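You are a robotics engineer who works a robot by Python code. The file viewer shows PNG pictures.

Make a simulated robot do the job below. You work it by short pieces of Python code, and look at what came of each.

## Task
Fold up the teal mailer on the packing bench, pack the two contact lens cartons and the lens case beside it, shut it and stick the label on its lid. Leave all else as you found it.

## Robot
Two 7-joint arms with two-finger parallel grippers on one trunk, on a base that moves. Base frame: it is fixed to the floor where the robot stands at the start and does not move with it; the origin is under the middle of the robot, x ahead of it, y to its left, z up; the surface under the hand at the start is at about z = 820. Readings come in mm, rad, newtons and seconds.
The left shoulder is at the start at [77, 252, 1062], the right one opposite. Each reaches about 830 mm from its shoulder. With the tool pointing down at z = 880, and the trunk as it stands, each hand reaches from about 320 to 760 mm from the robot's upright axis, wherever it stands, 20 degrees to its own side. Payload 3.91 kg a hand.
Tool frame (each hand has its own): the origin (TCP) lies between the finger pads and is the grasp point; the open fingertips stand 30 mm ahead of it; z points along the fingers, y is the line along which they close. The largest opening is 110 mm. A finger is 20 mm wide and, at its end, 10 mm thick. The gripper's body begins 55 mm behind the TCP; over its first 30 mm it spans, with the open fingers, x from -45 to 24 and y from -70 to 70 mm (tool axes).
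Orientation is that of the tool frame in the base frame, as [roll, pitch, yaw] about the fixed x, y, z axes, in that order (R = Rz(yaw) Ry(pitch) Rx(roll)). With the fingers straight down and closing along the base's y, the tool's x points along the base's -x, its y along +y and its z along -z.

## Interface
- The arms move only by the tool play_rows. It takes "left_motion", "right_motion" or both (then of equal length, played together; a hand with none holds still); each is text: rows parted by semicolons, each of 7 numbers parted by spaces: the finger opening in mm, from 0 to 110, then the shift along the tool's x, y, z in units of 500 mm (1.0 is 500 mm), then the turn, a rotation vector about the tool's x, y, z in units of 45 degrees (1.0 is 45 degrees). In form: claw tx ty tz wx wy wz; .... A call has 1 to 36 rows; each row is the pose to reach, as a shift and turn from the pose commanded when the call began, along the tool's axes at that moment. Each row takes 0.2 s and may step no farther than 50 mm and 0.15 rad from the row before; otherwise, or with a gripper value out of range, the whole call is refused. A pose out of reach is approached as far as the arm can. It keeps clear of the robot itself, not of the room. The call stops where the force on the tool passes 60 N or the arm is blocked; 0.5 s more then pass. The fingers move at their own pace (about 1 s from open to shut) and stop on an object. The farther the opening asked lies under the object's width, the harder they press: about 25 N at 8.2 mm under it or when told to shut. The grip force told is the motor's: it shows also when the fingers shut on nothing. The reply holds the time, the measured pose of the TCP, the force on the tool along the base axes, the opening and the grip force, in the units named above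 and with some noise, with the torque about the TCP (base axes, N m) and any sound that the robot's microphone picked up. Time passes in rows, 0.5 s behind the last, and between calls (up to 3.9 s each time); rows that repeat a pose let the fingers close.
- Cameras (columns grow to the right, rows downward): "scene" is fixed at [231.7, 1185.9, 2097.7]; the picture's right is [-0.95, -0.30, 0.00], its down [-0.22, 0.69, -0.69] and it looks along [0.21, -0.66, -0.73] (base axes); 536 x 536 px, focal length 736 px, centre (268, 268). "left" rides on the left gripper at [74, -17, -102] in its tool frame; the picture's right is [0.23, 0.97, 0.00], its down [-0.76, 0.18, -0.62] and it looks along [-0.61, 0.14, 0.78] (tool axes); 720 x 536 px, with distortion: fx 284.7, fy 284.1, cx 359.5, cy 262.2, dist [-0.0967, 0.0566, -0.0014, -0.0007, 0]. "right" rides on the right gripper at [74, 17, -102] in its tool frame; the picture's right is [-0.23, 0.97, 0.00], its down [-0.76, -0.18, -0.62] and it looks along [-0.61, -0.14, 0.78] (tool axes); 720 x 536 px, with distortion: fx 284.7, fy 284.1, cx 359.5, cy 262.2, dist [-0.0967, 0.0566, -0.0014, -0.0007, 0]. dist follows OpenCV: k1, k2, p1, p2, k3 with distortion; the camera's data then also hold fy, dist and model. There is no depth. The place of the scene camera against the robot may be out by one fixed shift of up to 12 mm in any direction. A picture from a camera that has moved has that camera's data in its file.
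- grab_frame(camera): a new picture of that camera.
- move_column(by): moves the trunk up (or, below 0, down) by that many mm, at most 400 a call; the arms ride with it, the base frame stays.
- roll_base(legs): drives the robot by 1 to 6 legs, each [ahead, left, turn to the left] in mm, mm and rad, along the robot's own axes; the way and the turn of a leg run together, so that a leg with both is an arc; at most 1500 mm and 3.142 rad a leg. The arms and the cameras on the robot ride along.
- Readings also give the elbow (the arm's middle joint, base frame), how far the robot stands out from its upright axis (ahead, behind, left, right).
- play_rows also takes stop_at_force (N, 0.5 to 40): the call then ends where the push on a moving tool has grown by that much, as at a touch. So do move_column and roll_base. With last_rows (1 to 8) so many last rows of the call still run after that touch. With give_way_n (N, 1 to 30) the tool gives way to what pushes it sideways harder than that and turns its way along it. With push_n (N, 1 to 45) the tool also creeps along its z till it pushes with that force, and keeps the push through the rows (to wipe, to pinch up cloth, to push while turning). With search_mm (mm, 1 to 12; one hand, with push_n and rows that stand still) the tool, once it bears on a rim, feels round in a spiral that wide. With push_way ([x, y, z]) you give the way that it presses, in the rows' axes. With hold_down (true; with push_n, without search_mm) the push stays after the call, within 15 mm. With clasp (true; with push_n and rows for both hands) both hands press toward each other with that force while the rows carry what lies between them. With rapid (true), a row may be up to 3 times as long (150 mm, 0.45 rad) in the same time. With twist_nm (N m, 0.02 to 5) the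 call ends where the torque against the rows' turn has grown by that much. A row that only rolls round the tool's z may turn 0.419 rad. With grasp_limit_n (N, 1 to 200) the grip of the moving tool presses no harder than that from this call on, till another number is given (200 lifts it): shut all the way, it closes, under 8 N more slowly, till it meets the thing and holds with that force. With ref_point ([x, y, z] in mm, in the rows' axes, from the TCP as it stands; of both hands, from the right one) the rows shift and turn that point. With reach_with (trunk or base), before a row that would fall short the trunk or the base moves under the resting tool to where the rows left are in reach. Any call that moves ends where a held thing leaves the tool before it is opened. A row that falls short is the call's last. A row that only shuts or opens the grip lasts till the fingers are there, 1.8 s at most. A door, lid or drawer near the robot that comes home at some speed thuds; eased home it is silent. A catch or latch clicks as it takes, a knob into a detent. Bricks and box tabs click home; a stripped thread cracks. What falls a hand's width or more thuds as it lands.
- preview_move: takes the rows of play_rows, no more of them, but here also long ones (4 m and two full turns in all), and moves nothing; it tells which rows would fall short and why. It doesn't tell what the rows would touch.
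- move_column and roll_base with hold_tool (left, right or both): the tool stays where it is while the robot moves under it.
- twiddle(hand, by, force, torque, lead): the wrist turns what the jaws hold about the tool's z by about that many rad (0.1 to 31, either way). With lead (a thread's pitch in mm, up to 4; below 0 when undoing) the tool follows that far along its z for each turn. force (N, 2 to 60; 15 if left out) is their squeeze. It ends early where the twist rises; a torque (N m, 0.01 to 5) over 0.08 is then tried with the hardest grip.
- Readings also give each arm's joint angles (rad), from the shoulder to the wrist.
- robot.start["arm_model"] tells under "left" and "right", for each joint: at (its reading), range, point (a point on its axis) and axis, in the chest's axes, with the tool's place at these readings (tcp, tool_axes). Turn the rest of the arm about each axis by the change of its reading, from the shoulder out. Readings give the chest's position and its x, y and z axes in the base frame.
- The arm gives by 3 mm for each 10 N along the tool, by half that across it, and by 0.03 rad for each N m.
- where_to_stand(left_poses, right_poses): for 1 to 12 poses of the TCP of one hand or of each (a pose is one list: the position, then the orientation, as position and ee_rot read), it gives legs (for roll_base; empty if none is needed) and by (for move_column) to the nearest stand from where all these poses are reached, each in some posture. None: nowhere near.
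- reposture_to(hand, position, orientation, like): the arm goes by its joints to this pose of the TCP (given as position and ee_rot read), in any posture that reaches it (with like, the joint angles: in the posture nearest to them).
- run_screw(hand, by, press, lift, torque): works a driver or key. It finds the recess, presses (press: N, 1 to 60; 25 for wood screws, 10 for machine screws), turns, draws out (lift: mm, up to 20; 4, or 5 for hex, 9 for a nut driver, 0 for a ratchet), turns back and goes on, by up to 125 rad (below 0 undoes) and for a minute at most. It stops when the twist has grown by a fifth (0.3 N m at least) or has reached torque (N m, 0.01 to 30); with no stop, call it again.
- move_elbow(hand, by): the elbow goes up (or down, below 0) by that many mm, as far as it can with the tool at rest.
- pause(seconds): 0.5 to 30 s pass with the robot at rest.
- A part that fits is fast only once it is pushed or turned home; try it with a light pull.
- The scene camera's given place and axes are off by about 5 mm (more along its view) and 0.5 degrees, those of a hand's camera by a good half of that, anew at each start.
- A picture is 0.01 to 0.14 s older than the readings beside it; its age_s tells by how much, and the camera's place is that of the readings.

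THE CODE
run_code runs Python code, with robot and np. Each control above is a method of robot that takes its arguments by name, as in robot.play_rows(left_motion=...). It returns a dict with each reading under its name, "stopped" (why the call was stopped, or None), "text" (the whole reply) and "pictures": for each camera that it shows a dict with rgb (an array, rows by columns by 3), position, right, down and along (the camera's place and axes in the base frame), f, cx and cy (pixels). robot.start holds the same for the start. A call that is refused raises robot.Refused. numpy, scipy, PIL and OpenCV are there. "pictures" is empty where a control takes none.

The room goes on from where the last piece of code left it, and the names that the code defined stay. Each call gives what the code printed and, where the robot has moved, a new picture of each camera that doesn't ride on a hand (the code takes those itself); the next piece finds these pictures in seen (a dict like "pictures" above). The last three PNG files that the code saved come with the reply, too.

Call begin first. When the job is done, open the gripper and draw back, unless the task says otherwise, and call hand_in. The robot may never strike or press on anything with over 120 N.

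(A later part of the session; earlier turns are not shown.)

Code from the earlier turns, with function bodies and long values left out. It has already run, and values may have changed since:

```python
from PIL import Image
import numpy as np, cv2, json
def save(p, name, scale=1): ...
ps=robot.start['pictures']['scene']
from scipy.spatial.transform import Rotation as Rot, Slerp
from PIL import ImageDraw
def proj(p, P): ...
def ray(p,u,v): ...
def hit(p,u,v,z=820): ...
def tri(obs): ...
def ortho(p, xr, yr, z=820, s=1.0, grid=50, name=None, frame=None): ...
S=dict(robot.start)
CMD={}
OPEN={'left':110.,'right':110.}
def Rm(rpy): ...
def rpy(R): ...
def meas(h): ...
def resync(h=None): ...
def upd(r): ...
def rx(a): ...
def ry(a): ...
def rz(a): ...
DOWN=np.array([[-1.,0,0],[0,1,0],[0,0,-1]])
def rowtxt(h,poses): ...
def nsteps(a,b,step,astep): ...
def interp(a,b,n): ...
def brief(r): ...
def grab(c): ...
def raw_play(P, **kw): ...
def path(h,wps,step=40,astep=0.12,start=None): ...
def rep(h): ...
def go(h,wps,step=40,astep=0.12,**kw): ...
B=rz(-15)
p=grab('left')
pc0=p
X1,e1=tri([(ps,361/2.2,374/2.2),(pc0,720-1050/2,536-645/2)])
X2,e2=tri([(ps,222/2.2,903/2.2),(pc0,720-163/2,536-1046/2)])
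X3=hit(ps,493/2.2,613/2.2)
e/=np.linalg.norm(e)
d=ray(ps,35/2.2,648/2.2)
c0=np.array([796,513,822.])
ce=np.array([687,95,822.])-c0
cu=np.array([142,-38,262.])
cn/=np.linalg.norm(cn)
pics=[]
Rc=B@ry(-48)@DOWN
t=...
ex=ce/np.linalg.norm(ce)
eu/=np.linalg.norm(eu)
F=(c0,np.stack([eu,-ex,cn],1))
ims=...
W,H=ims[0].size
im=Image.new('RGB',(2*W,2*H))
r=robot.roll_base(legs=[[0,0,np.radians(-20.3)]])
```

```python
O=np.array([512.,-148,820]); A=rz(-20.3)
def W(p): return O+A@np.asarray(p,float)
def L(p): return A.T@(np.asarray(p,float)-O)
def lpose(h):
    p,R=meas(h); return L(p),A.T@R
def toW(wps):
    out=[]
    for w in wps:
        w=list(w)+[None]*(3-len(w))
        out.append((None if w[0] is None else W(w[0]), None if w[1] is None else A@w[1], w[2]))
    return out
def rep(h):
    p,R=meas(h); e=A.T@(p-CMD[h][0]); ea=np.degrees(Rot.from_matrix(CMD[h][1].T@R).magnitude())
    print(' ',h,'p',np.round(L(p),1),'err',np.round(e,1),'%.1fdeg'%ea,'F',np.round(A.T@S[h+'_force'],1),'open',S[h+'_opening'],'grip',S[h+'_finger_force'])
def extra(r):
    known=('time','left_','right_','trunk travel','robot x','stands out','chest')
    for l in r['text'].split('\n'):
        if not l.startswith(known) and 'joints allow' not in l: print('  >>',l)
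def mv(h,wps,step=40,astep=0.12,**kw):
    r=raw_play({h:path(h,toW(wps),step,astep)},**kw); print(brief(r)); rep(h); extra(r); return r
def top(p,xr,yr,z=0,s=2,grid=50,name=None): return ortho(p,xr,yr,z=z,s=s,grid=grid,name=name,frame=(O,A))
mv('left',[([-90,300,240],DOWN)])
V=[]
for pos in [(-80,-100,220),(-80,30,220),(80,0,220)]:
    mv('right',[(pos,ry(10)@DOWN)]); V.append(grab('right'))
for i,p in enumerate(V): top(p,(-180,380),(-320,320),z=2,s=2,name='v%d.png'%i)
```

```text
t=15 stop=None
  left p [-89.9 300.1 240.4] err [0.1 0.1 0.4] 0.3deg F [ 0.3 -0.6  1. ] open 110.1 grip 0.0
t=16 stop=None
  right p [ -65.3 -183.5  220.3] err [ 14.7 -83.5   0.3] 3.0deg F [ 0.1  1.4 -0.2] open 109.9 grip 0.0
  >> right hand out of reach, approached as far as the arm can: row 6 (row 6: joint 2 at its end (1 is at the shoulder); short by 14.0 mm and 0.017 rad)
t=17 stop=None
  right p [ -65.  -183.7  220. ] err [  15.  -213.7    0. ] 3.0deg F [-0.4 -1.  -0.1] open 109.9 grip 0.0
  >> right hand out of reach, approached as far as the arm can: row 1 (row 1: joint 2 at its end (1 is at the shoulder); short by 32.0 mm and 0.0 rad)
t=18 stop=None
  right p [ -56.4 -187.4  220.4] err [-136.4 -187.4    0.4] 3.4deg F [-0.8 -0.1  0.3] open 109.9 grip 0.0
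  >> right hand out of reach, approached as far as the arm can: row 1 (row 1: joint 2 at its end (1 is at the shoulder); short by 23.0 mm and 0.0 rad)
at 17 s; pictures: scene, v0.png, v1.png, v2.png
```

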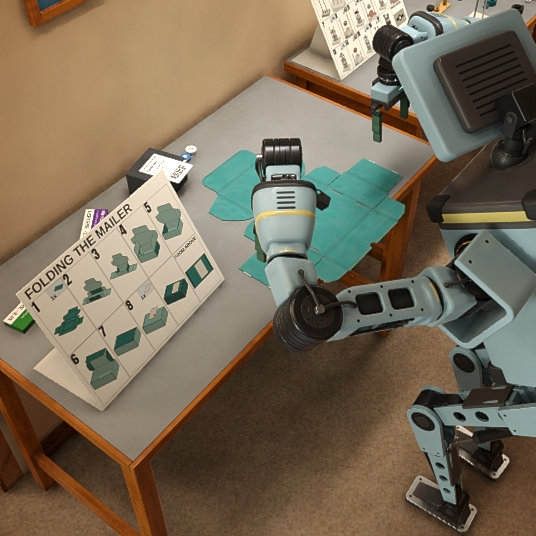

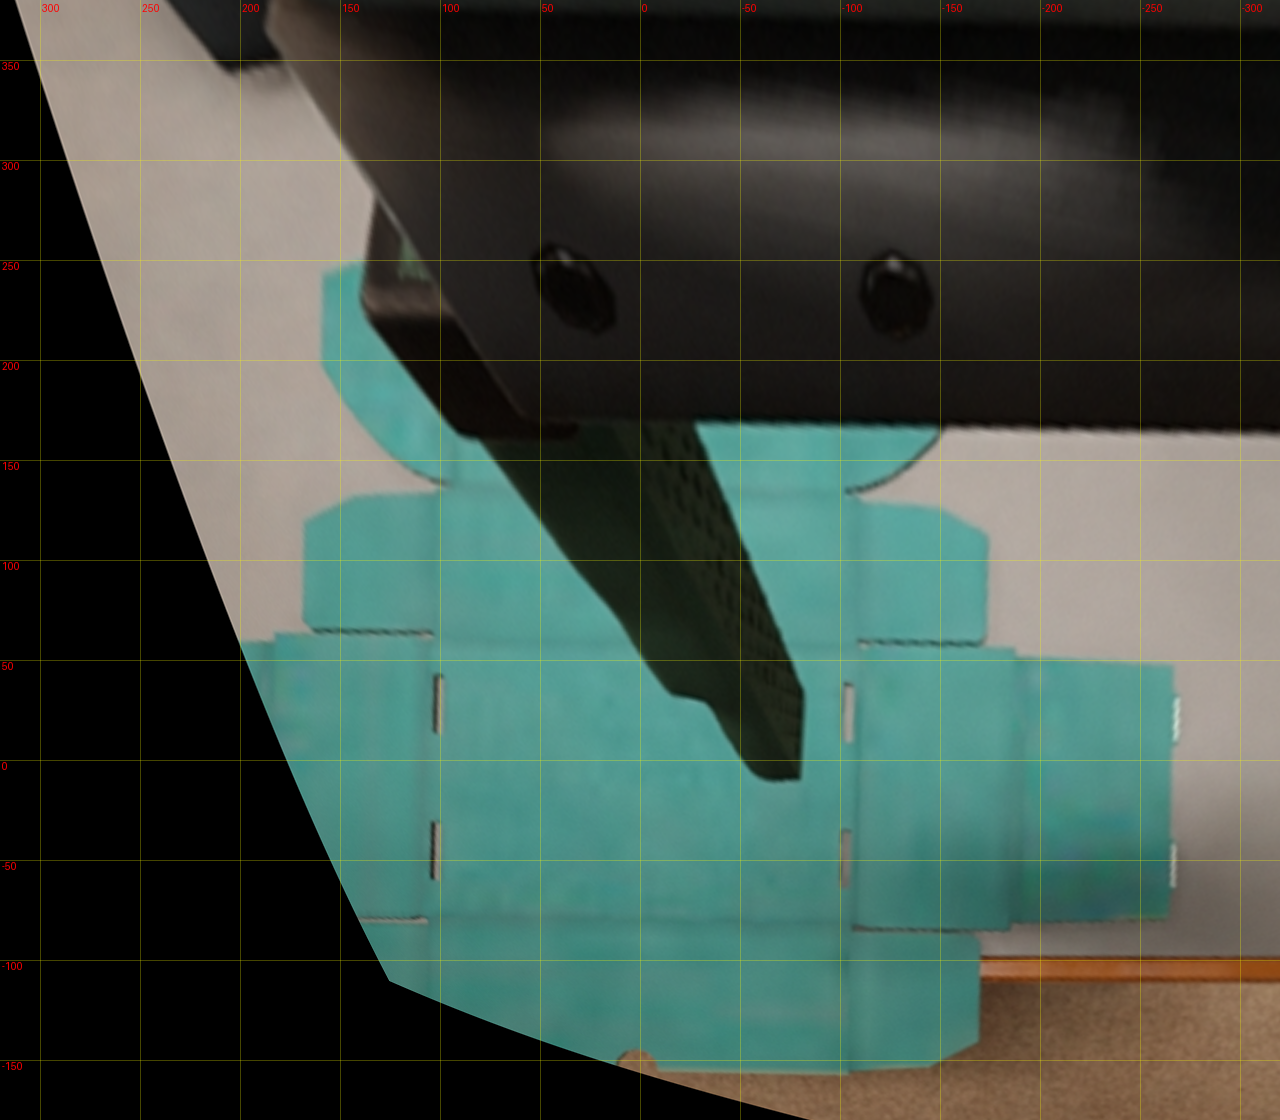

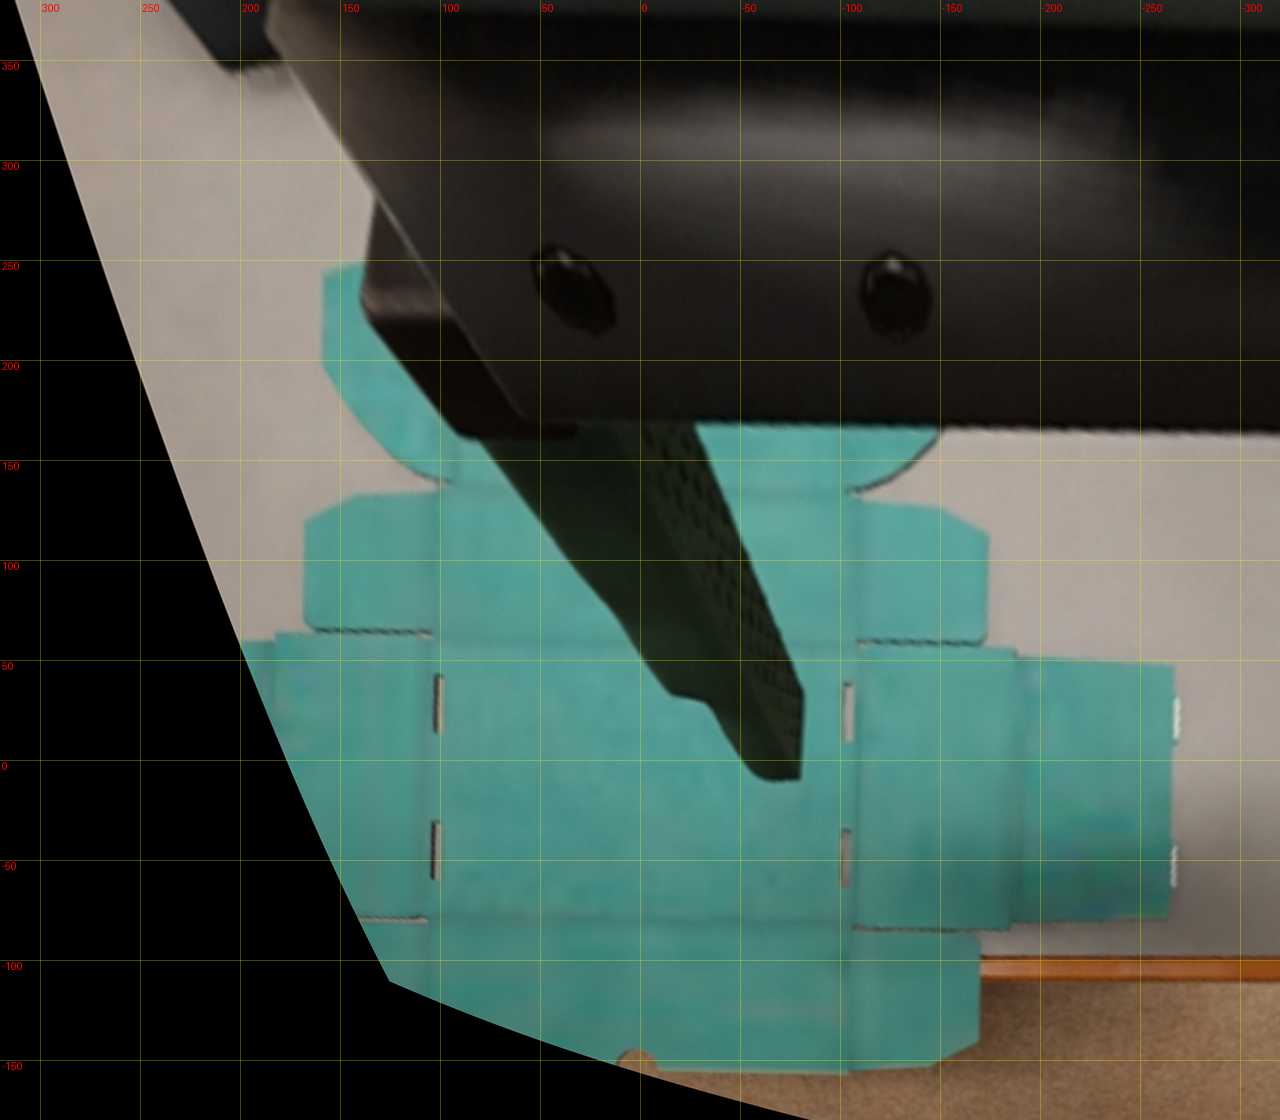

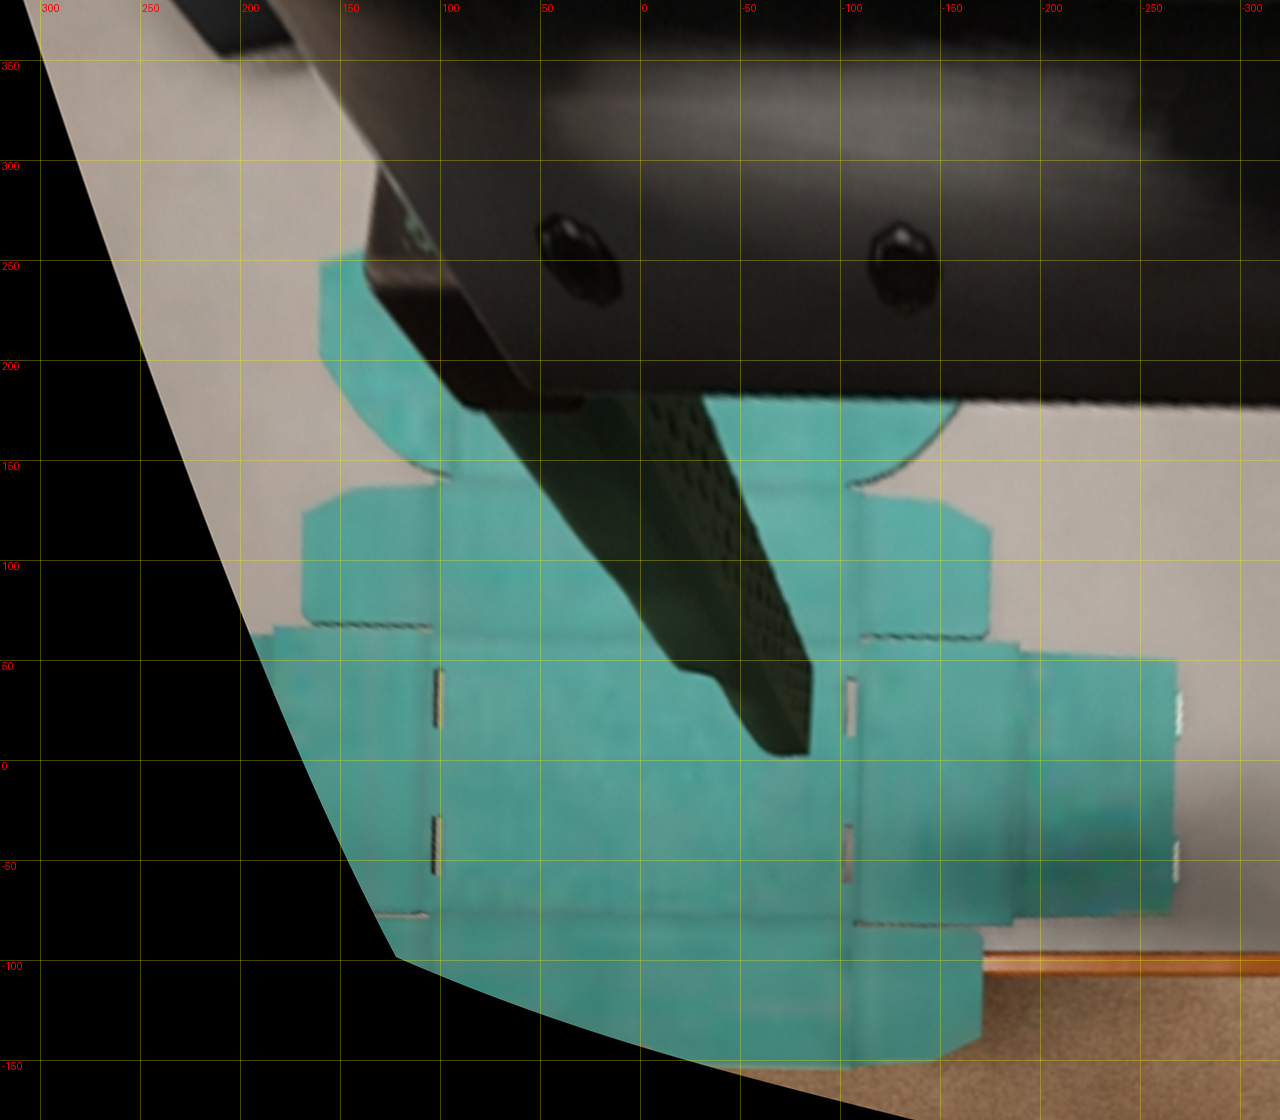

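```python
resync()
AM=robot.start['arm_model']
def chest():
    return np.array(S['chest position'],float), np.array(S['chest axes'],float).T
def _rot(ax,t):
    K=np.array([[0,-ax[2],ax[1]],[ax[2],0,-ax[0]],[-ax[1],ax[0],0]]); return np.eye(3)+np.sin(t)*K+(1-np.cos(t))*K@K
_M={h:(np.array(AM[h]['at']),np.array(AM[h]['point']),np.array([np.array(a)/np.linalg.norm(a) for a in AM[h]['axis']]),np.array(AM[h]['tcp']),Rot.from_matrix(np.array(AM[h]['tool_axes']).T).as_matrix(),np.array(AM[h]['range'])) for h in AM}
def fk(h,q,ch=None):
    at,pt,ax,tcp,TR,rg=_M[h]; cp,cR=ch or chest()
    R=cR.copy(); t=cp.copy(); pts=[];axs=[]
    for i in range(7):
        pts.append(R@pt[i]+t); axs.append(R@ax[i])
        Ri=_rot(ax[i],q[i]-at[i]); t=t+R@(pt[i]-Ri@pt[i]); R=R@Ri
    return R@tcp+t, R@TR, np.array(pts), np.array(axs)
def ik(h,p,R,q0,it=60,ch=None,center=0.05):
    rg=_M[h][5]; q=np.array(q0,float); mid=rg.mean(1); half=(rg[:,1]-rg[:,0])/2
    for k in range(it):
        pp,RR,pts,axs=fk(h,q,ch)
        e=np.r_[(p-pp)/300,Rot.from_matrix(R@RR.T).as_rotvec()]
        J=np.vstack([np.cross(axs,pp-pts).T/300,axs.T])
        Ji=J.T@np.linalg.inv(J@J.T+1e-3*np.eye(6))
        u=(q-mid)/half; g=-center*u**5*6*(k<it-6)
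        dq=Ji@e+(np.eye(7)-Ji@J)@g
        m=np.abs(dq).max(); 
        if m>0.3: dq*=0.3/m
        q=np.clip(q+dq,rg[:,0]+0.01,rg[:,1]-0.01)
    pp,RR,pts,axs=fk(h,q,ch)
    return q,np.linalg.norm(p-pp),np.degrees(Rot.from_matrix(R@RR.T).magnitude()),np.min(np.minimum(q-rg[:,0],rg[:,1]-q))
for h in ['left','right']:
    p,R,pts,_=fk(h,S[h+'_joint angles']); print(p-meas(h)[0], np.degrees(Rot.from_matrix(R@meas(h)[1].T).magnitude()), pts[3], S[h+'_elbow'], S[h+'_joint angles'])
def sols(h,p,R,n=25,seed=0,ch=None):
    rng=np.random.default_rng(seed); rg=_M[h][5]; out=[]
    for i in range(n):
        q,e,a,m=ik(h,W(p),A@R,rng.uniform(rg[:,0],rg[:,1]),it=120,ch=ch)
        if e<1 and a<0.5 and not any(np.abs(q-o[0]).max()<0.25 for o in out): out.append((q,m,L(fk(h,q,ch)[2][3])))
    out.sort(key=lambda o:-o[1]); return out
np.set_printoptions(precision=2,suppress=True,linewidth=160)
for o in sols('right',[0,-20,40],DOWN): print(o)
print(L(S['chest position']))
def raw_play(P,**kw):
    n=len(next(iter(P.values())))
    for i in range(0,n,36):
        args={h+'_motion':rowtxt(h,P[h][i:i+36]) for h in P}
        r=robot.play_rows(**args,**kw); upd(r)
        for h in P:
            last=P[h][i:i+36][-1]; OPEN[h]=last[2]
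            CMD[h]=(np.array(last[0],float),last[1])
        bad='out of reach' in r['text']
        if r['stopped'] or bad or 'push_n' in kw or 'give_way_n' in kw:
            for h in P: resync(h)
            if r['stopped'] or bad: break
    return r
```

```text
[-2.01013589  0.8010939  -0.30288016] 0.07399892653126476 [ 407.15626273  424.07342552 1132.46814775] [405.3, 423.6, 1131.5] [2.52, 1.138, -1.471, 1.93, 1.899, -1.929, 0.873]
[-1.40784742 -0.41285458  0.92027139] 0.07601994704574963 [ 180.38986578 -508.78208989 1171.4760532 ] [180.4, -510.3, 1172.3] [-0.648, 2.557, 1.578, 1.712, 2.018, -1.768, 1.178]
(array([ 2.17,  0.11, -1.68,  1.37, -1.51,  1.47, -1.89]), np.float64(0.5070348393519009), array([-124.91, -300.87,  258.02]))
(array([ 2.04,  0.11, -1.49,  1.37,  1.47, -1.62,  1.25]), np.float64(0.38868567665574094), array([-125.9 , -301.61,  218.5 ]))
[-472.86  -39.51  257.  ]
at 17 s; pictures: none, as the robot has not moved
```

```python
def repost(h,p,R,like=None):
    kw={} if like is None else {'like':[float(x) for x in like]}
    r=robot.reposture_to(hand=h,position=[float(x) for x in W(p)],orientation=[float(x) for x in rpy(A@R)],**kw); upd(r)
    CMD[h]=(W(p),A@R); print(brief(r)); rep(h); extra(r); print('  q',S[h+'_joint angles'],'elbow',L(S[h+'_elbow']))
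    if np.linalg.norm(meas(h)[0]-W(p))>4: resync(h)
    return r
for o in sols('right',[-20,-260,230],DOWN): print(o)
repost('right',[-20,-260,230],DOWN,[2.3,0.7,-1.4,1.7,1.7,-1.8,1.0])
```

```text
(array([ 2.5 ,  0.72, -1.56,  1.68, -1.26,  1.79, -2.16]), np.float64(0.21801384570093352), array([-209.65, -491.56,  344.76]))
(array([ 2.49,  0.72, -1.54,  1.68,  1.87, -1.8 ,  0.98]), np.float64(0.20740022403693947), array([-208.46, -491.56,  341.7 ]))
(array([-0.37,  2.46,  1.19,  1.68,  2.06, -1.58,  0.89]), np.float64(0.10476919254494055), array([-233.84, -482.02,  404.11]))
(array([-0.35,  2.47,  1.16,  1.68, -1.07,  1.56, -2.26]), np.float64(0.09863235263146697), array([-235.59, -480.54,  408.31]))
t=25 stop=None
  right p [ -20.8 -260.7  230.2] err [-0.8 -0.7  0.2] 0.2deg F [-0.8  0.   0.5] open 109.9 grip 0.2
  q [2.459, 0.719, -1.482, 1.677, 1.855, -1.838, 0.997] elbow [-202.82 -494.26  331.1 ]
at 25 s; pictures: scene
```

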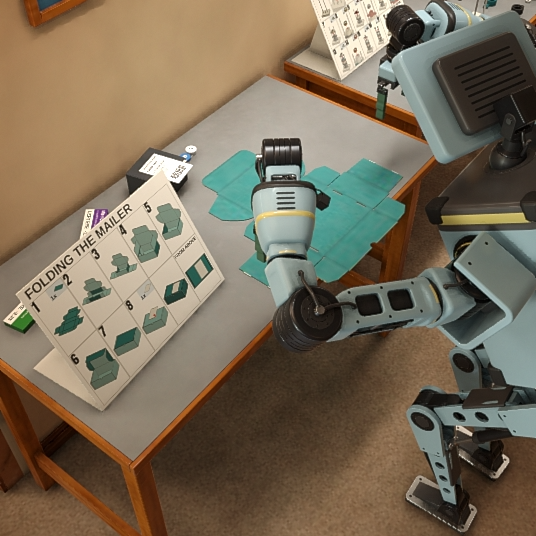

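```python
r=robot.move_column(by=120,hold_tool='both'); upd(r); resync(); print(r['text']); print(L(S['chest position']))
def still(n=4):
    # average readings of the pose
    ps_={h:[] for h in('left','right')}
    for i in range(n):
        r=robot.pause(seconds=0.5); upd(r)
        for h in ps_: ps_[h].append(meas(h))
    return {h:(np.mean([a[0] for a in ps_[h]],0),Rot.from_matrix(np.array([a[1] for a in ps_[h]])).mean().as_matrix(),np.std([a[0] for a in ps_[h]],0),np.std([Rot.from_matrix(ps_[h][0][1].T@a[1]).as_rotvec() for a in ps_[h]],0)*1000) for h in ps_}
V=[]
for pos in [(-85,0,220),(100,0,200)]:
    mv('right',[(pos,ry(8)@DOWN)]); V.append(grab('right'))
print(still(5)['right'][2:])
top(V[0],(-180,180),(-320,320),z=2,s=2,name='v0.png');top(V[1],(0,380),(-320,320),z=2,s=2,name='v1.png')
```

```text
time: 27.3
left_position: [530.5, 166.4, 1057.8]
left_ee_rot: [3.14, -0.001, 2.789]
left_force: [0.5, 0.6, -0.2]
left_ft_torque: [0.03, -0.02, 0.02]
left_opening: 110.1
left_finger_force: 0.2
left_joint angles: [2.21, 1.164, -1.696, 1.977, 1.712, -1.637, 0.824]
left_elbow: [385.9, 434.9, 1224.9]
right_position: [403.6, -385.7, 1048.8]
right_ee_rot: [3.14, -0.003, 2.784]
right_force: [0.5, -0.6, 1.0]
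right_ft_torque: [0.04, 0.02, -0.02]
right_opening: 109.9
right_finger_force: 0.1
right_joint angles: [2.122, 0.726, -1.66, 1.693, 1.709, -1.585, 0.951]
right_elbow: [130.9, -532.1, 1231.4]
trunk travel left (down, up): [-447.0, 68.0]
robot x, y, heading: [1.1, 2.3, -0.368]
stands out: [566.0, 280.0, 616.0, 520.0]
chest position: [28.5, -12.0, 1193.2]
chest axes: [[0.8692, -0.3327, -0.3657], [0.3575, 0.9339, 0.0], [0.3416, -0.1307, 0.9307]]
[-500.65  -40.19  373.2 ]
t=29 stop=None
  right p [-87.2   3.6 221.1] err [-2.2  3.6  1.1] 0.3deg F [-0.1 -0.4  0.6] open 109.9 grip 0.1
t=30 stop=None
  right p [ 53.4   0.1 205.3] err [0. 0. 0.] 0.0deg F [0.5 0.4 0.1] open 109.9 grip 0.1
  >> right hand out of reach, approached as far as the arm can: row 4 (row 4: the arm would meet the robot's body; short by 7.0 mm and 0.0 rad)
(array([0.04, 0.05, 0.  ]), array([0.8, 0. , 0. ]))
at 33 s; pictures: scene, v0.png, v1.png
```

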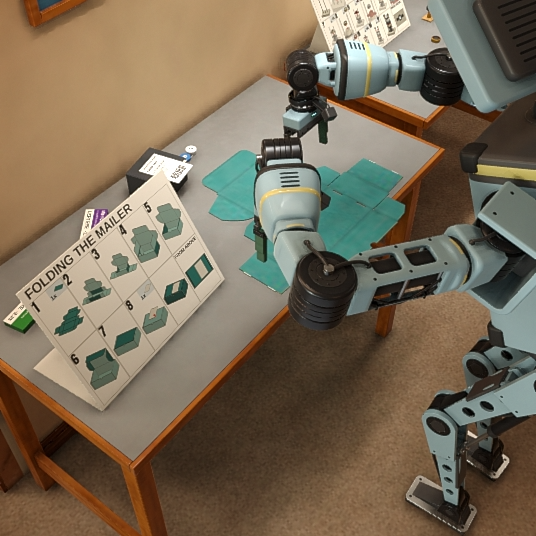

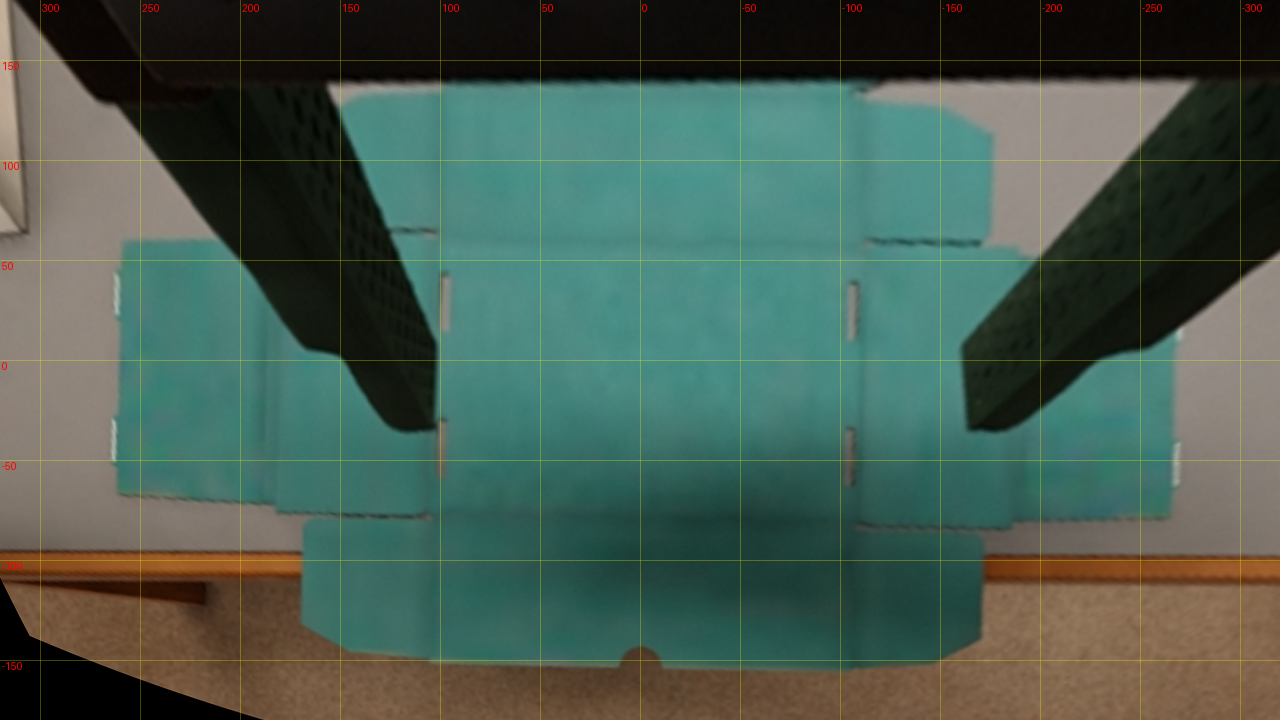

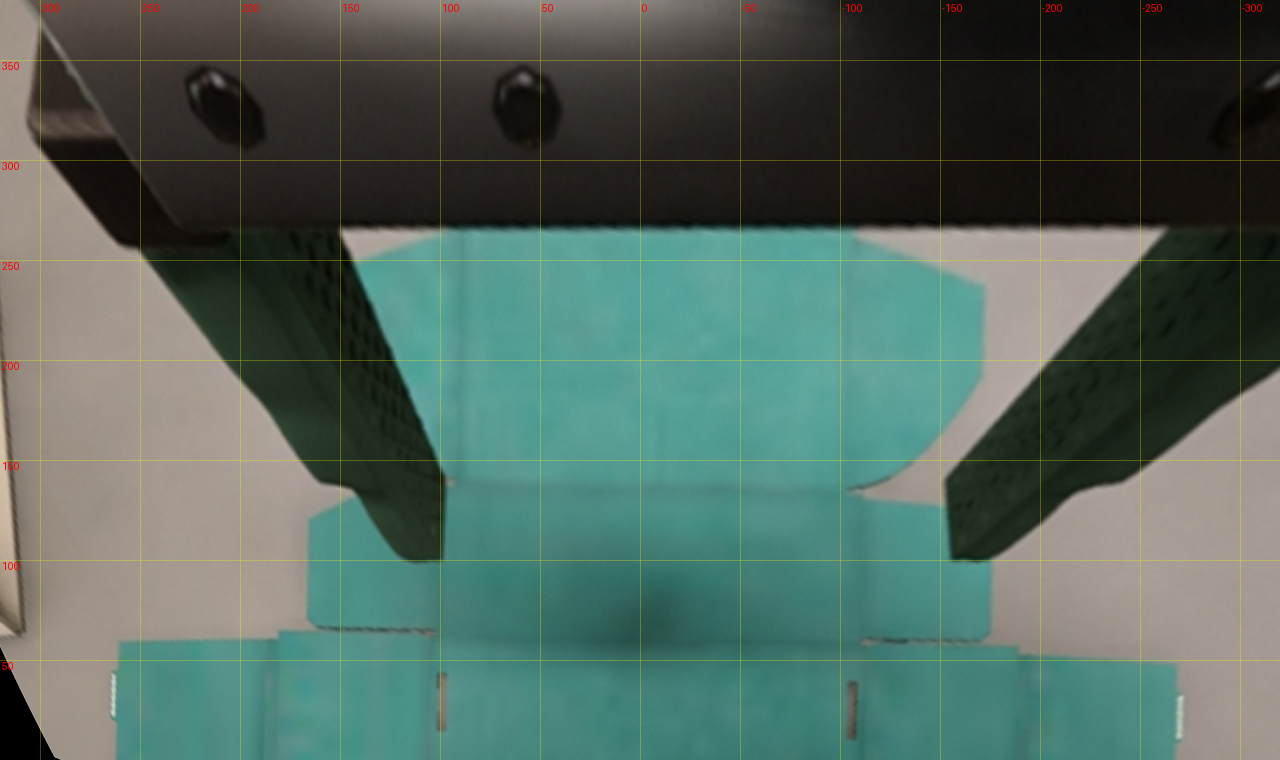

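```python
def shot(h,name=None,scale=1.5,flip=True,settle=True):
    if settle: upd(robot.pause(seconds=0.5))
    p=grab(h)
    if name:
        a=p['rgb'][::-1,::-1] if (flip and h!='scene') else p['rgb']
        Image.fromarray(np.ascontiguousarray(a)).resize((int(a.shape[1]*scale),int(a.shape[0]*scale)),Image.LANCZOS).save(name)
    return p
mv('right',[((100,-20,230),ry(-30)@DOWN)]); 
mv('right',[((190,0,220),ry(-35)@DOWN)]); V2=shot('right','r.png',2)
top(V2,(100,560),(-320,520),z=2,s=1.6,name='v1.png')
```

```text
t=35 stop=None
  right p [103.  -19.3 229.6] err [ 3.   0.7 -0.4] 0.2deg F [ 0.6  0.4 -0.5] open 109.9 grip 0.1
t=38 stop=None
  right p [190.9   1.  220.7] err [0.9 1.  0.7] 0.2deg F [0.1 0.3 0. ] open 109.9 grip 0.0
at 38 s; pictures: scene, r.png, v1.png
```

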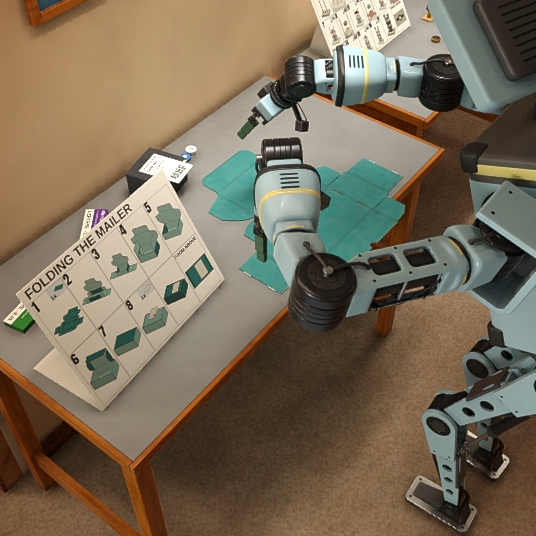

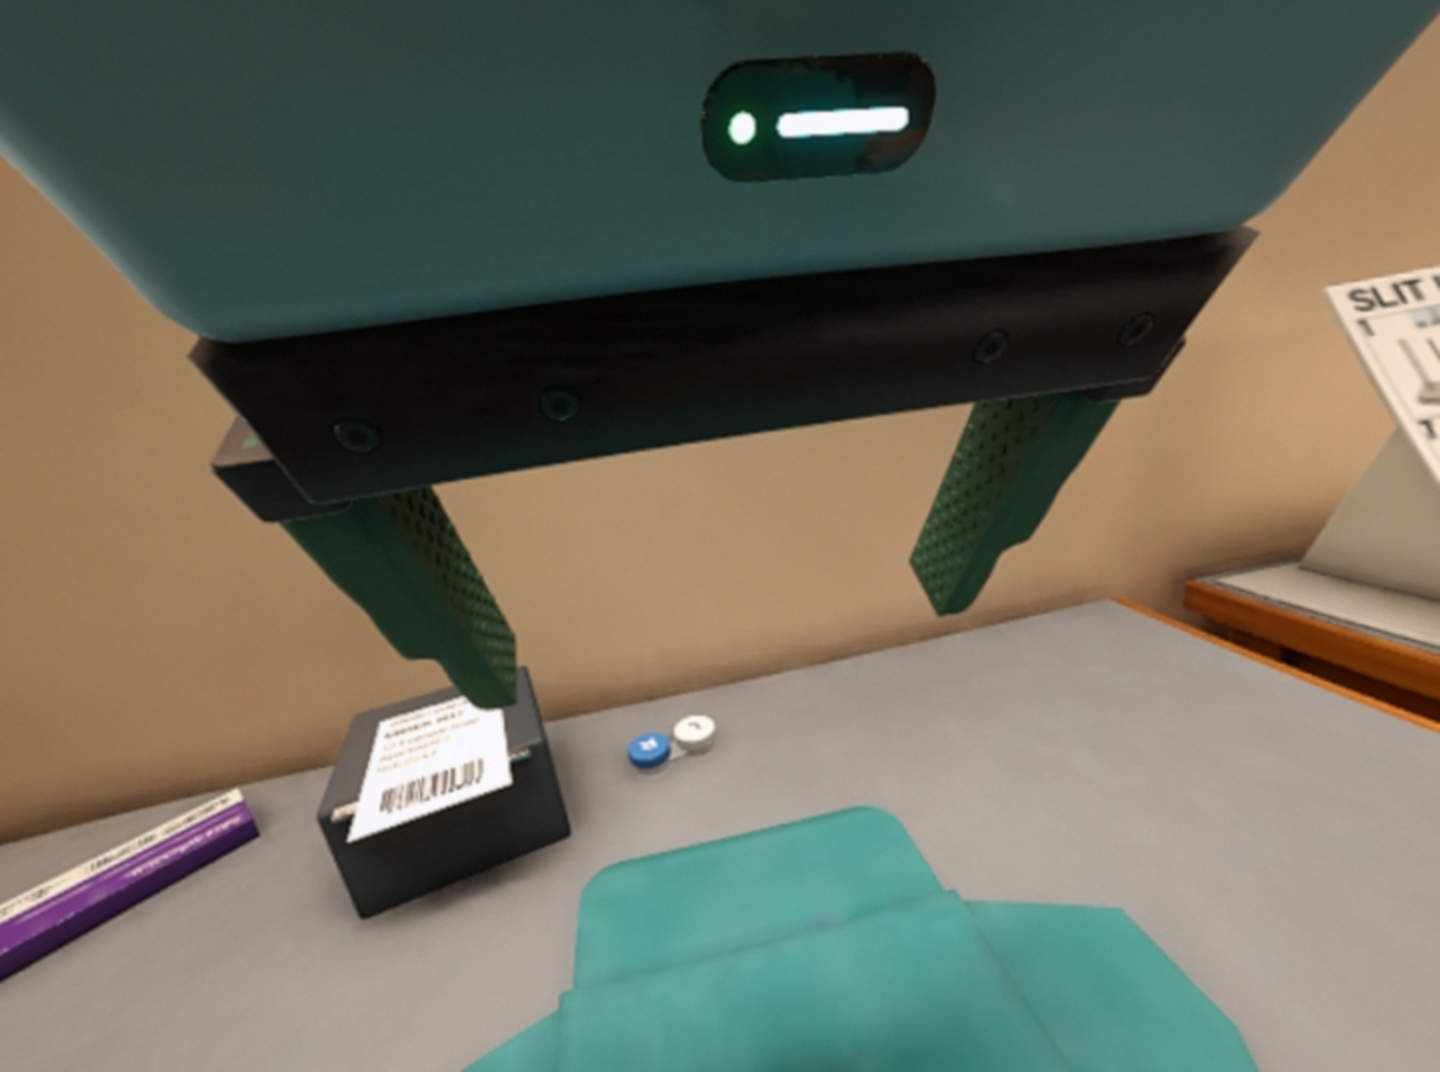

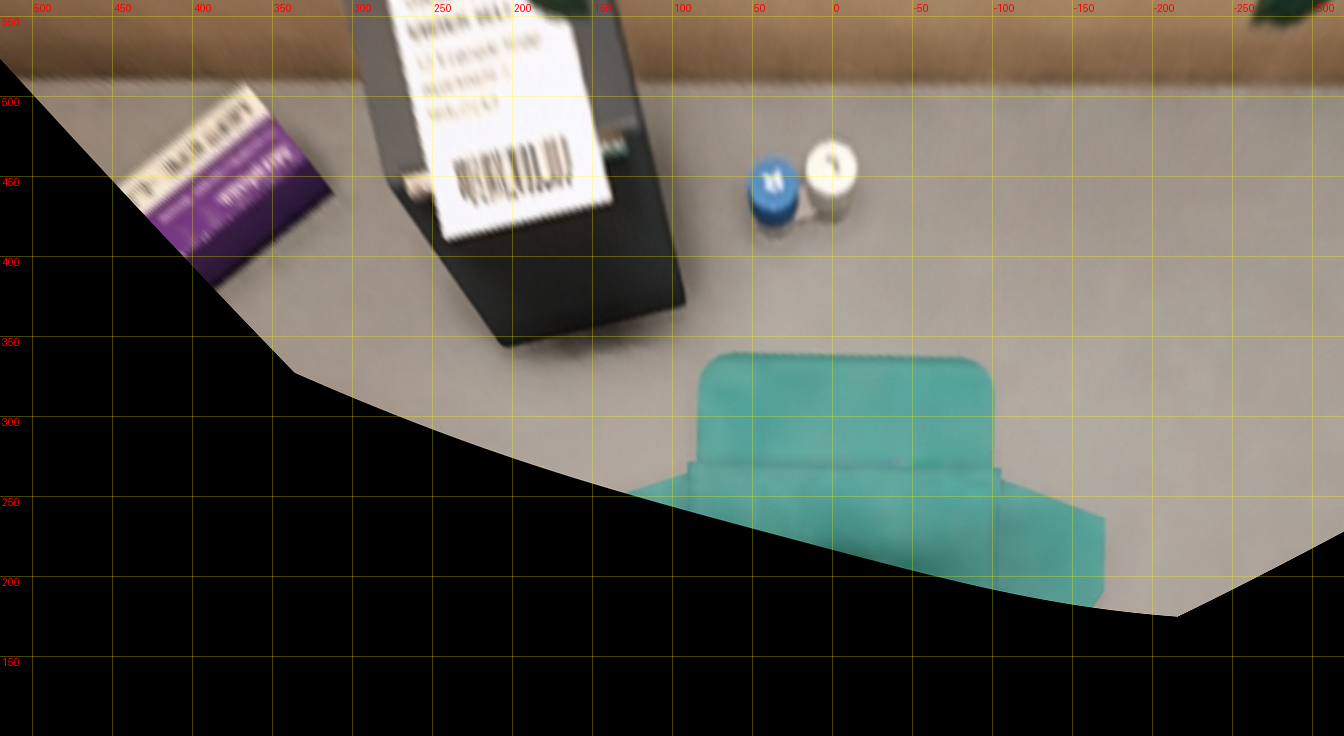

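```python
mv('right',[((-60,-260,220),DOWN)])
p=grab('scene'); 
im=Image.fromarray(p['rgb']).resize((1340,1340),Image.LANCZOS); d=ImageDraw.Draw(im)
for z in range(0,400,50):
    for x in (-110,-300,-400):
        u,v=proj(p,W([x,-40,z]))*2.5; d.ellipse([u-3,v-3,u+3,v+3],fill='red'); d.text((u+4,v),'%d,%d'%(x,z),fill='yellow')
im.save('s.png')
print(S['stands out'])
```

```text
t=41 stop=None
  right p [ -59.2 -260.3  219.3] err [ 0.8 -0.3 -0.7] 0.4deg F [ 0.5 -0.   1. ] open 109.9 grip 0.1
[525.0, 280.0, 615.0, 536.0]
at 41 s; pictures: scene, s.png
```

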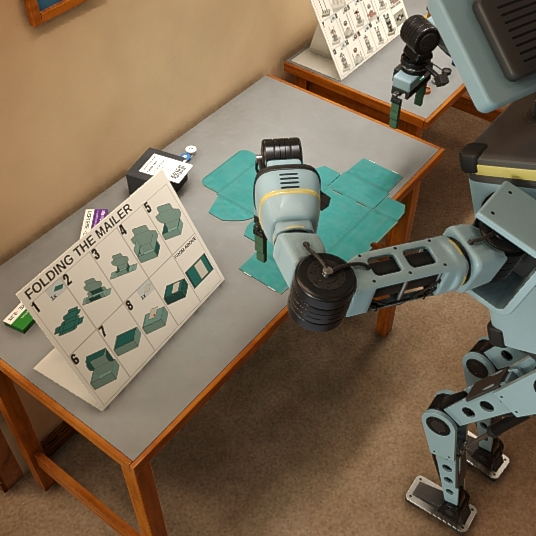

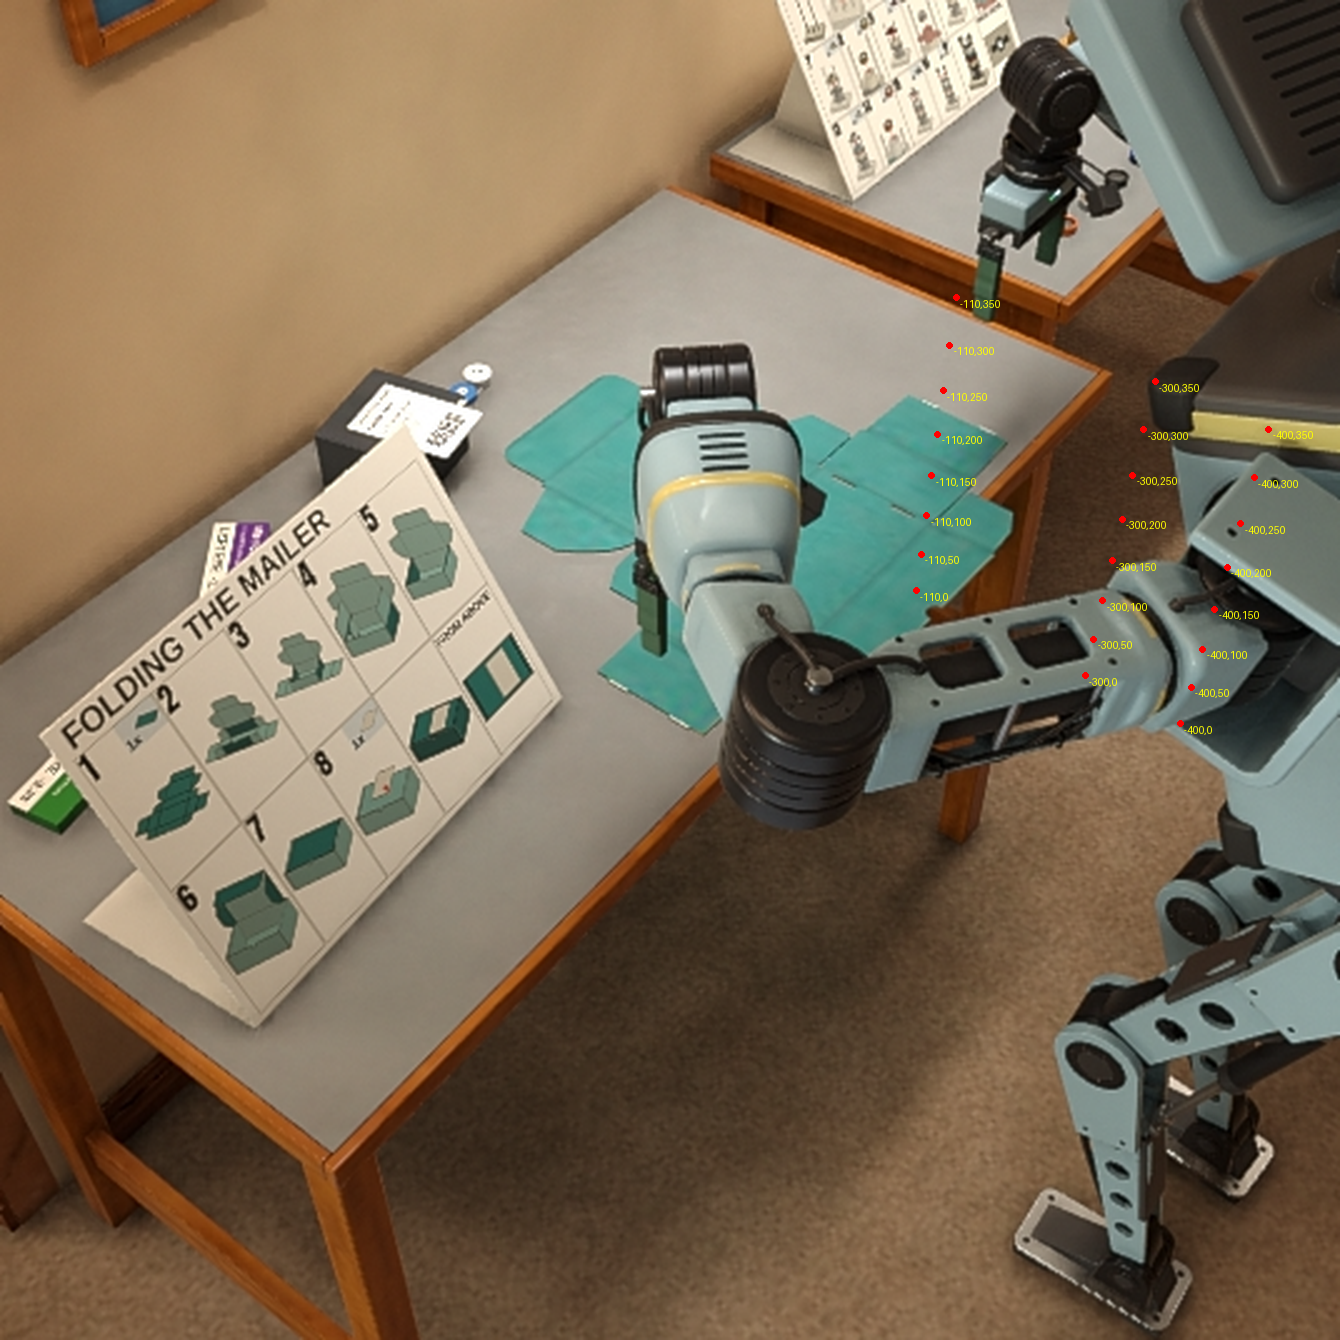

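```python
O0=O.copy(); A0=A.copy()
O=W([-9.5,-3,0]); A=rz(-21.5)
def tipw(tip,R,o=None):  # waypoint from fingertip-centre position
    return (np.asarray(tip,float)-30*R[:,2],R,o)
def tip(h):
    p,R=lpose(h); return p+30*R[:,2]
def F(h): return A.T@np.array(S[h+'_force'])
def wait(t=0.6):
    r=robot.pause(seconds=t); upd(r); return r
mv('left',[((0,150,160),DOWN,90),tipw((25,10,25),DOWN,90)])
wait(); f0=F('left'); print(f0,tip('left'))
mv('left',[tipw((25,10,-8),DOWN,90)],step=2,stop_at_force=3)
wait(); print(F('left'),tip('left'))
pl=shot('left','l.png')
```

```text
t=43 stop=None
  left p [25.8 10.1 56.2] err [0.8 0.1 1.2] 0.2deg F [-0.2  0.8  1. ] open 89.8 grip 0.1
[ 0.2  -1.32  0.  ] [25.32 10.3  25.9 ]
t=47 stop=stopped in row 15 (left hand): the force on the tool changed by as much as was asked; the commanded pose now lies on the row's line, as far along as the tool got
  left p [25.3  8.  33.2] err [0. 0. 0.] 0.0deg F [0.8 0.9 1.1] open 89.8 grip 0.0
  >> stopped in row 15 (left hand): the force on the tool changed by as much as was asked; the commanded pose now lies on the row's line, as far along as the tool got
[-0.06 -0.13  0.4 ] [25.38  7.99  3.2 ]
at 48 s; pictures: scene, l.png
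```

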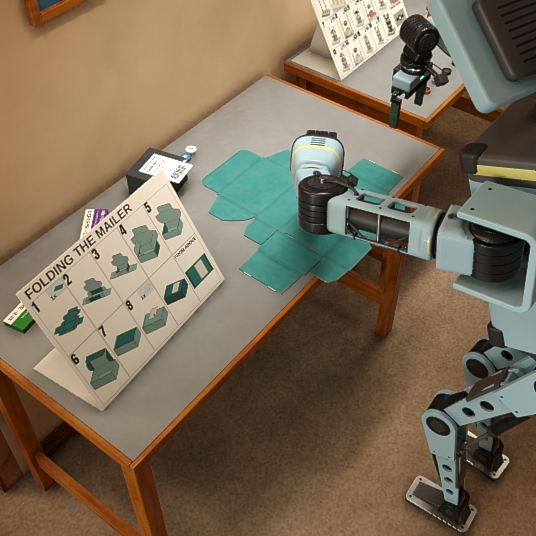

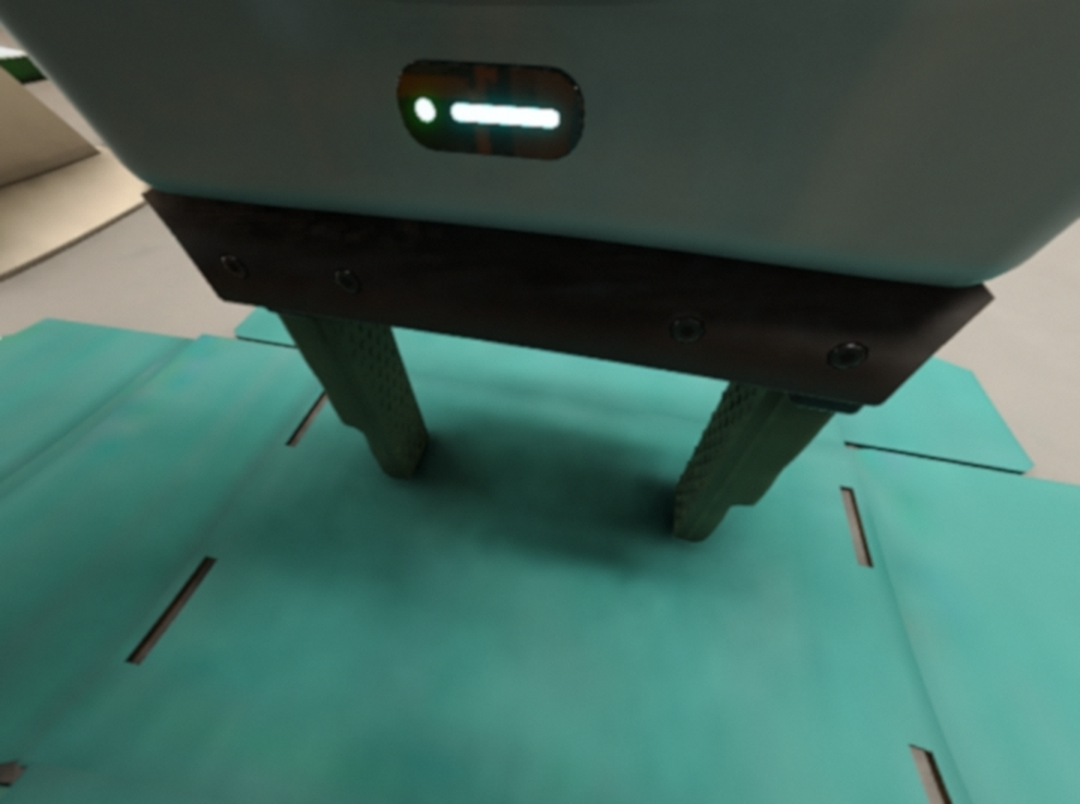

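```python
def extra(r):
    known=('time','left_','right_','trunk travel','robot x','stands out','chest','stopped in')
    for l in r['text'].split('\n'):
        if not l.startswith(known) and 'joints allow' not in l: print('  >>',l[:230])
def brief(r): return 't=%.0f %s'%(r['time'],(r['stopped'] or 'ok')[:95])
def q(h,wps,step=40,astep=0.12,**kw):
    r=raw_play({h:path(h,toW(wps),step,astep)},**kw)
    if r['stopped'] and 'stop_at_force' not in kw: print(brief(r))
    extra(r); return r
for z in [2,1,0,-1,-2]:
    q('left',[tipw((25,8,z),DOWN)]); wait(1); print(z,tip('left'),F('left'),S['left_ft_torque'])
mv('right',[tipw((-10,-330,60),DOWN,90),tipw((-10,-335,10),DOWN,90)])
for z in [5,3,2,1,0,-1,-2]:
    q('right',[tipw((-10,-335,z),DOWN)]); wait(1); print(z,tip('right'),F('right'))
    if F('right')[2]>5: break
pr=shot('right','r.png')
```

```text
2 [25.3   9.63  2.7 ] [ 2.56 -1.03  3.4 ] [0.05, -0.06, -0.04]
1 [25.22  9.84  2.7 ] [ 1.93 -1.07  4.7 ] [0.08, -0.06, -0.05]
0 [25.16  9.75  2.6 ] [-0.94  1.03  6.7 ] [0.07, -0.01, -0.06]
-1 [25.16  9.75  2.6 ] [-0.8   0.12  6.8 ] [0.07, 0.05, -0.04]
-2 [25.16  9.75  2.6 ] [-0.02 -0.22  9.3 ] [0.11, -0.02, -0.04]
t=57 ok
  right p [  -7.5 -335.8   39.7] err [ 2.5 -0.8 -0.3] 0.4deg F [0.3 0.1 0.2] open 89.7 grip 0.0
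5 [  -8.06 -334.99    5.2 ] [-0.59  0.41 -0.6 ]
3 [  -8.77 -335.38    1.6 ] [-0.05  0.41  0.2 ]
2 [  -7.93 -334.51    1.6 ] [-0.01  0.85  0.  ]
1 [  -8.68 -335.34    1.3 ] [-1.   -0.18 -0.2 ]
0 [  -8.51 -336.03    0.1 ] [-0.33  0.3  -0.3 ]
-1 [  -8.16 -336.61    0.1 ] [-0.39 -0.91  1.8 ]
-2 [  -8.2  -336.52    0.1 ] [ 0.76 -0.02  4.6 ]
at 68 s; pictures: scene, r.png
```

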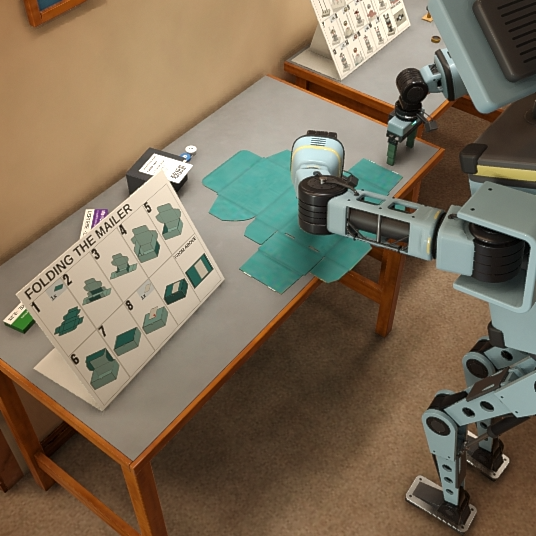

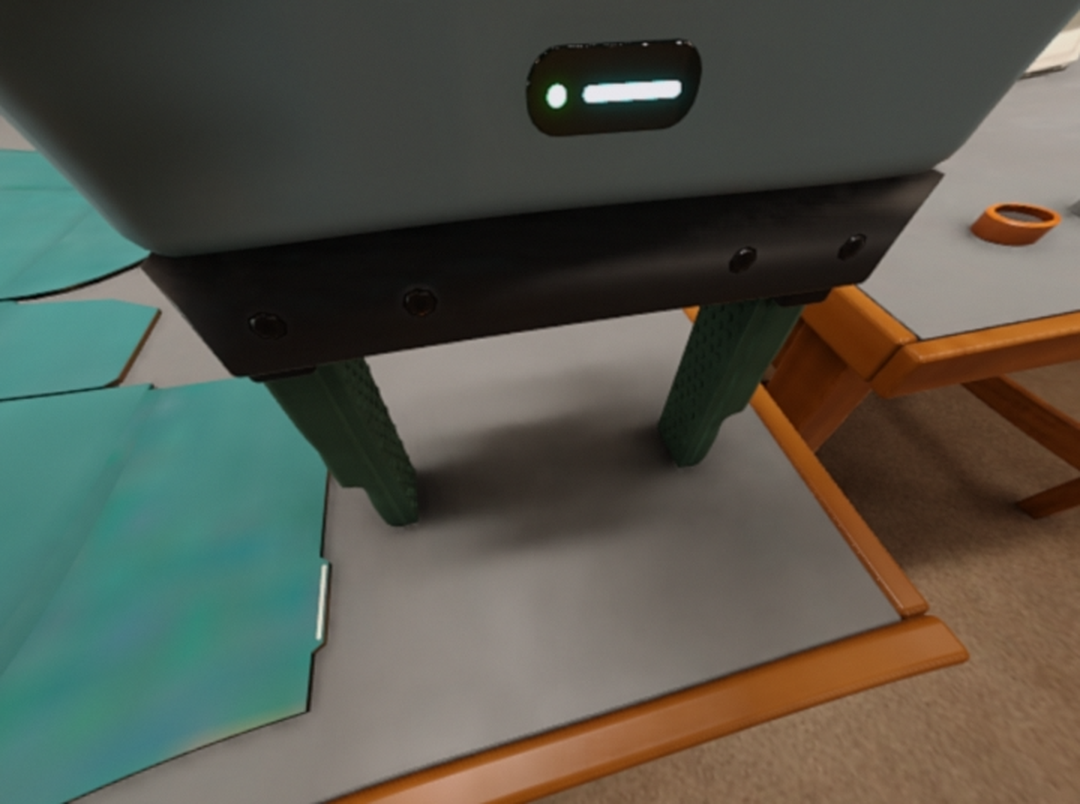

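```python
def pv(h,wps,step=40,astep=0.12):
    P=path(h,toW(wps),step,astep)
    if len(P)>36: P=[P[int(round(i))] for i in np.linspace(0,len(P)-1,36)]
    r=robot.preview_move(**{h+'_motion':rowtxt(h,P)}); print('preview:',r['text'][:600]); return 'every row is in reach' in r['text']
q('left',[tipw((25,9.5,-4.5),DOWN)])
mv('right',[tipw((-10,-335,70),DOWN,90)])
Rf=rz(25)@ry(-70)@DOWN
wp=[tipw((-120,-300,90),rz(10)@ry(-30)@DOWN,0),tipw((-185,-150,50),Rf,0),tipw((-185,-60,-30),Rf,0),tipw((-126,-32,-26),Rf,0)]
if pv('right',wp+[tipw((-110,-32,40),Rf,0),tipw((-40,-32,50),Rf,0)]):
    mv('right',wp[:3],step=30); shot('right','r.png'); print(S['right_joint angles'],L(S['right_elbow']))
rep('left')
```

```text
t=70 ok
  right p [  -9.4 -335.8  100.8] err [ 0.6 -0.8  0.8] 0.6deg F [-0.   0.3  0.2] open 90.1 grip 0.1
preview: right hand would fall short: row 6, 7, 8, 9, 10, 11, 12, 13, 14, 15, 16 (row 6: joint 4 at its end (1 is at the shoulder); short by 17.0 mm and 0.07 rad; another posture of the arm reaches the last pose; with reach_with the robot looks for a place from which the rows are in reach)
  left p [25.   9.8 32.6] err [0.  0.3 7.1] 0.3deg F [-1.  -1.1 14.3] open 89.8 grip 0.0
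at 70 s; pictures: scene
```

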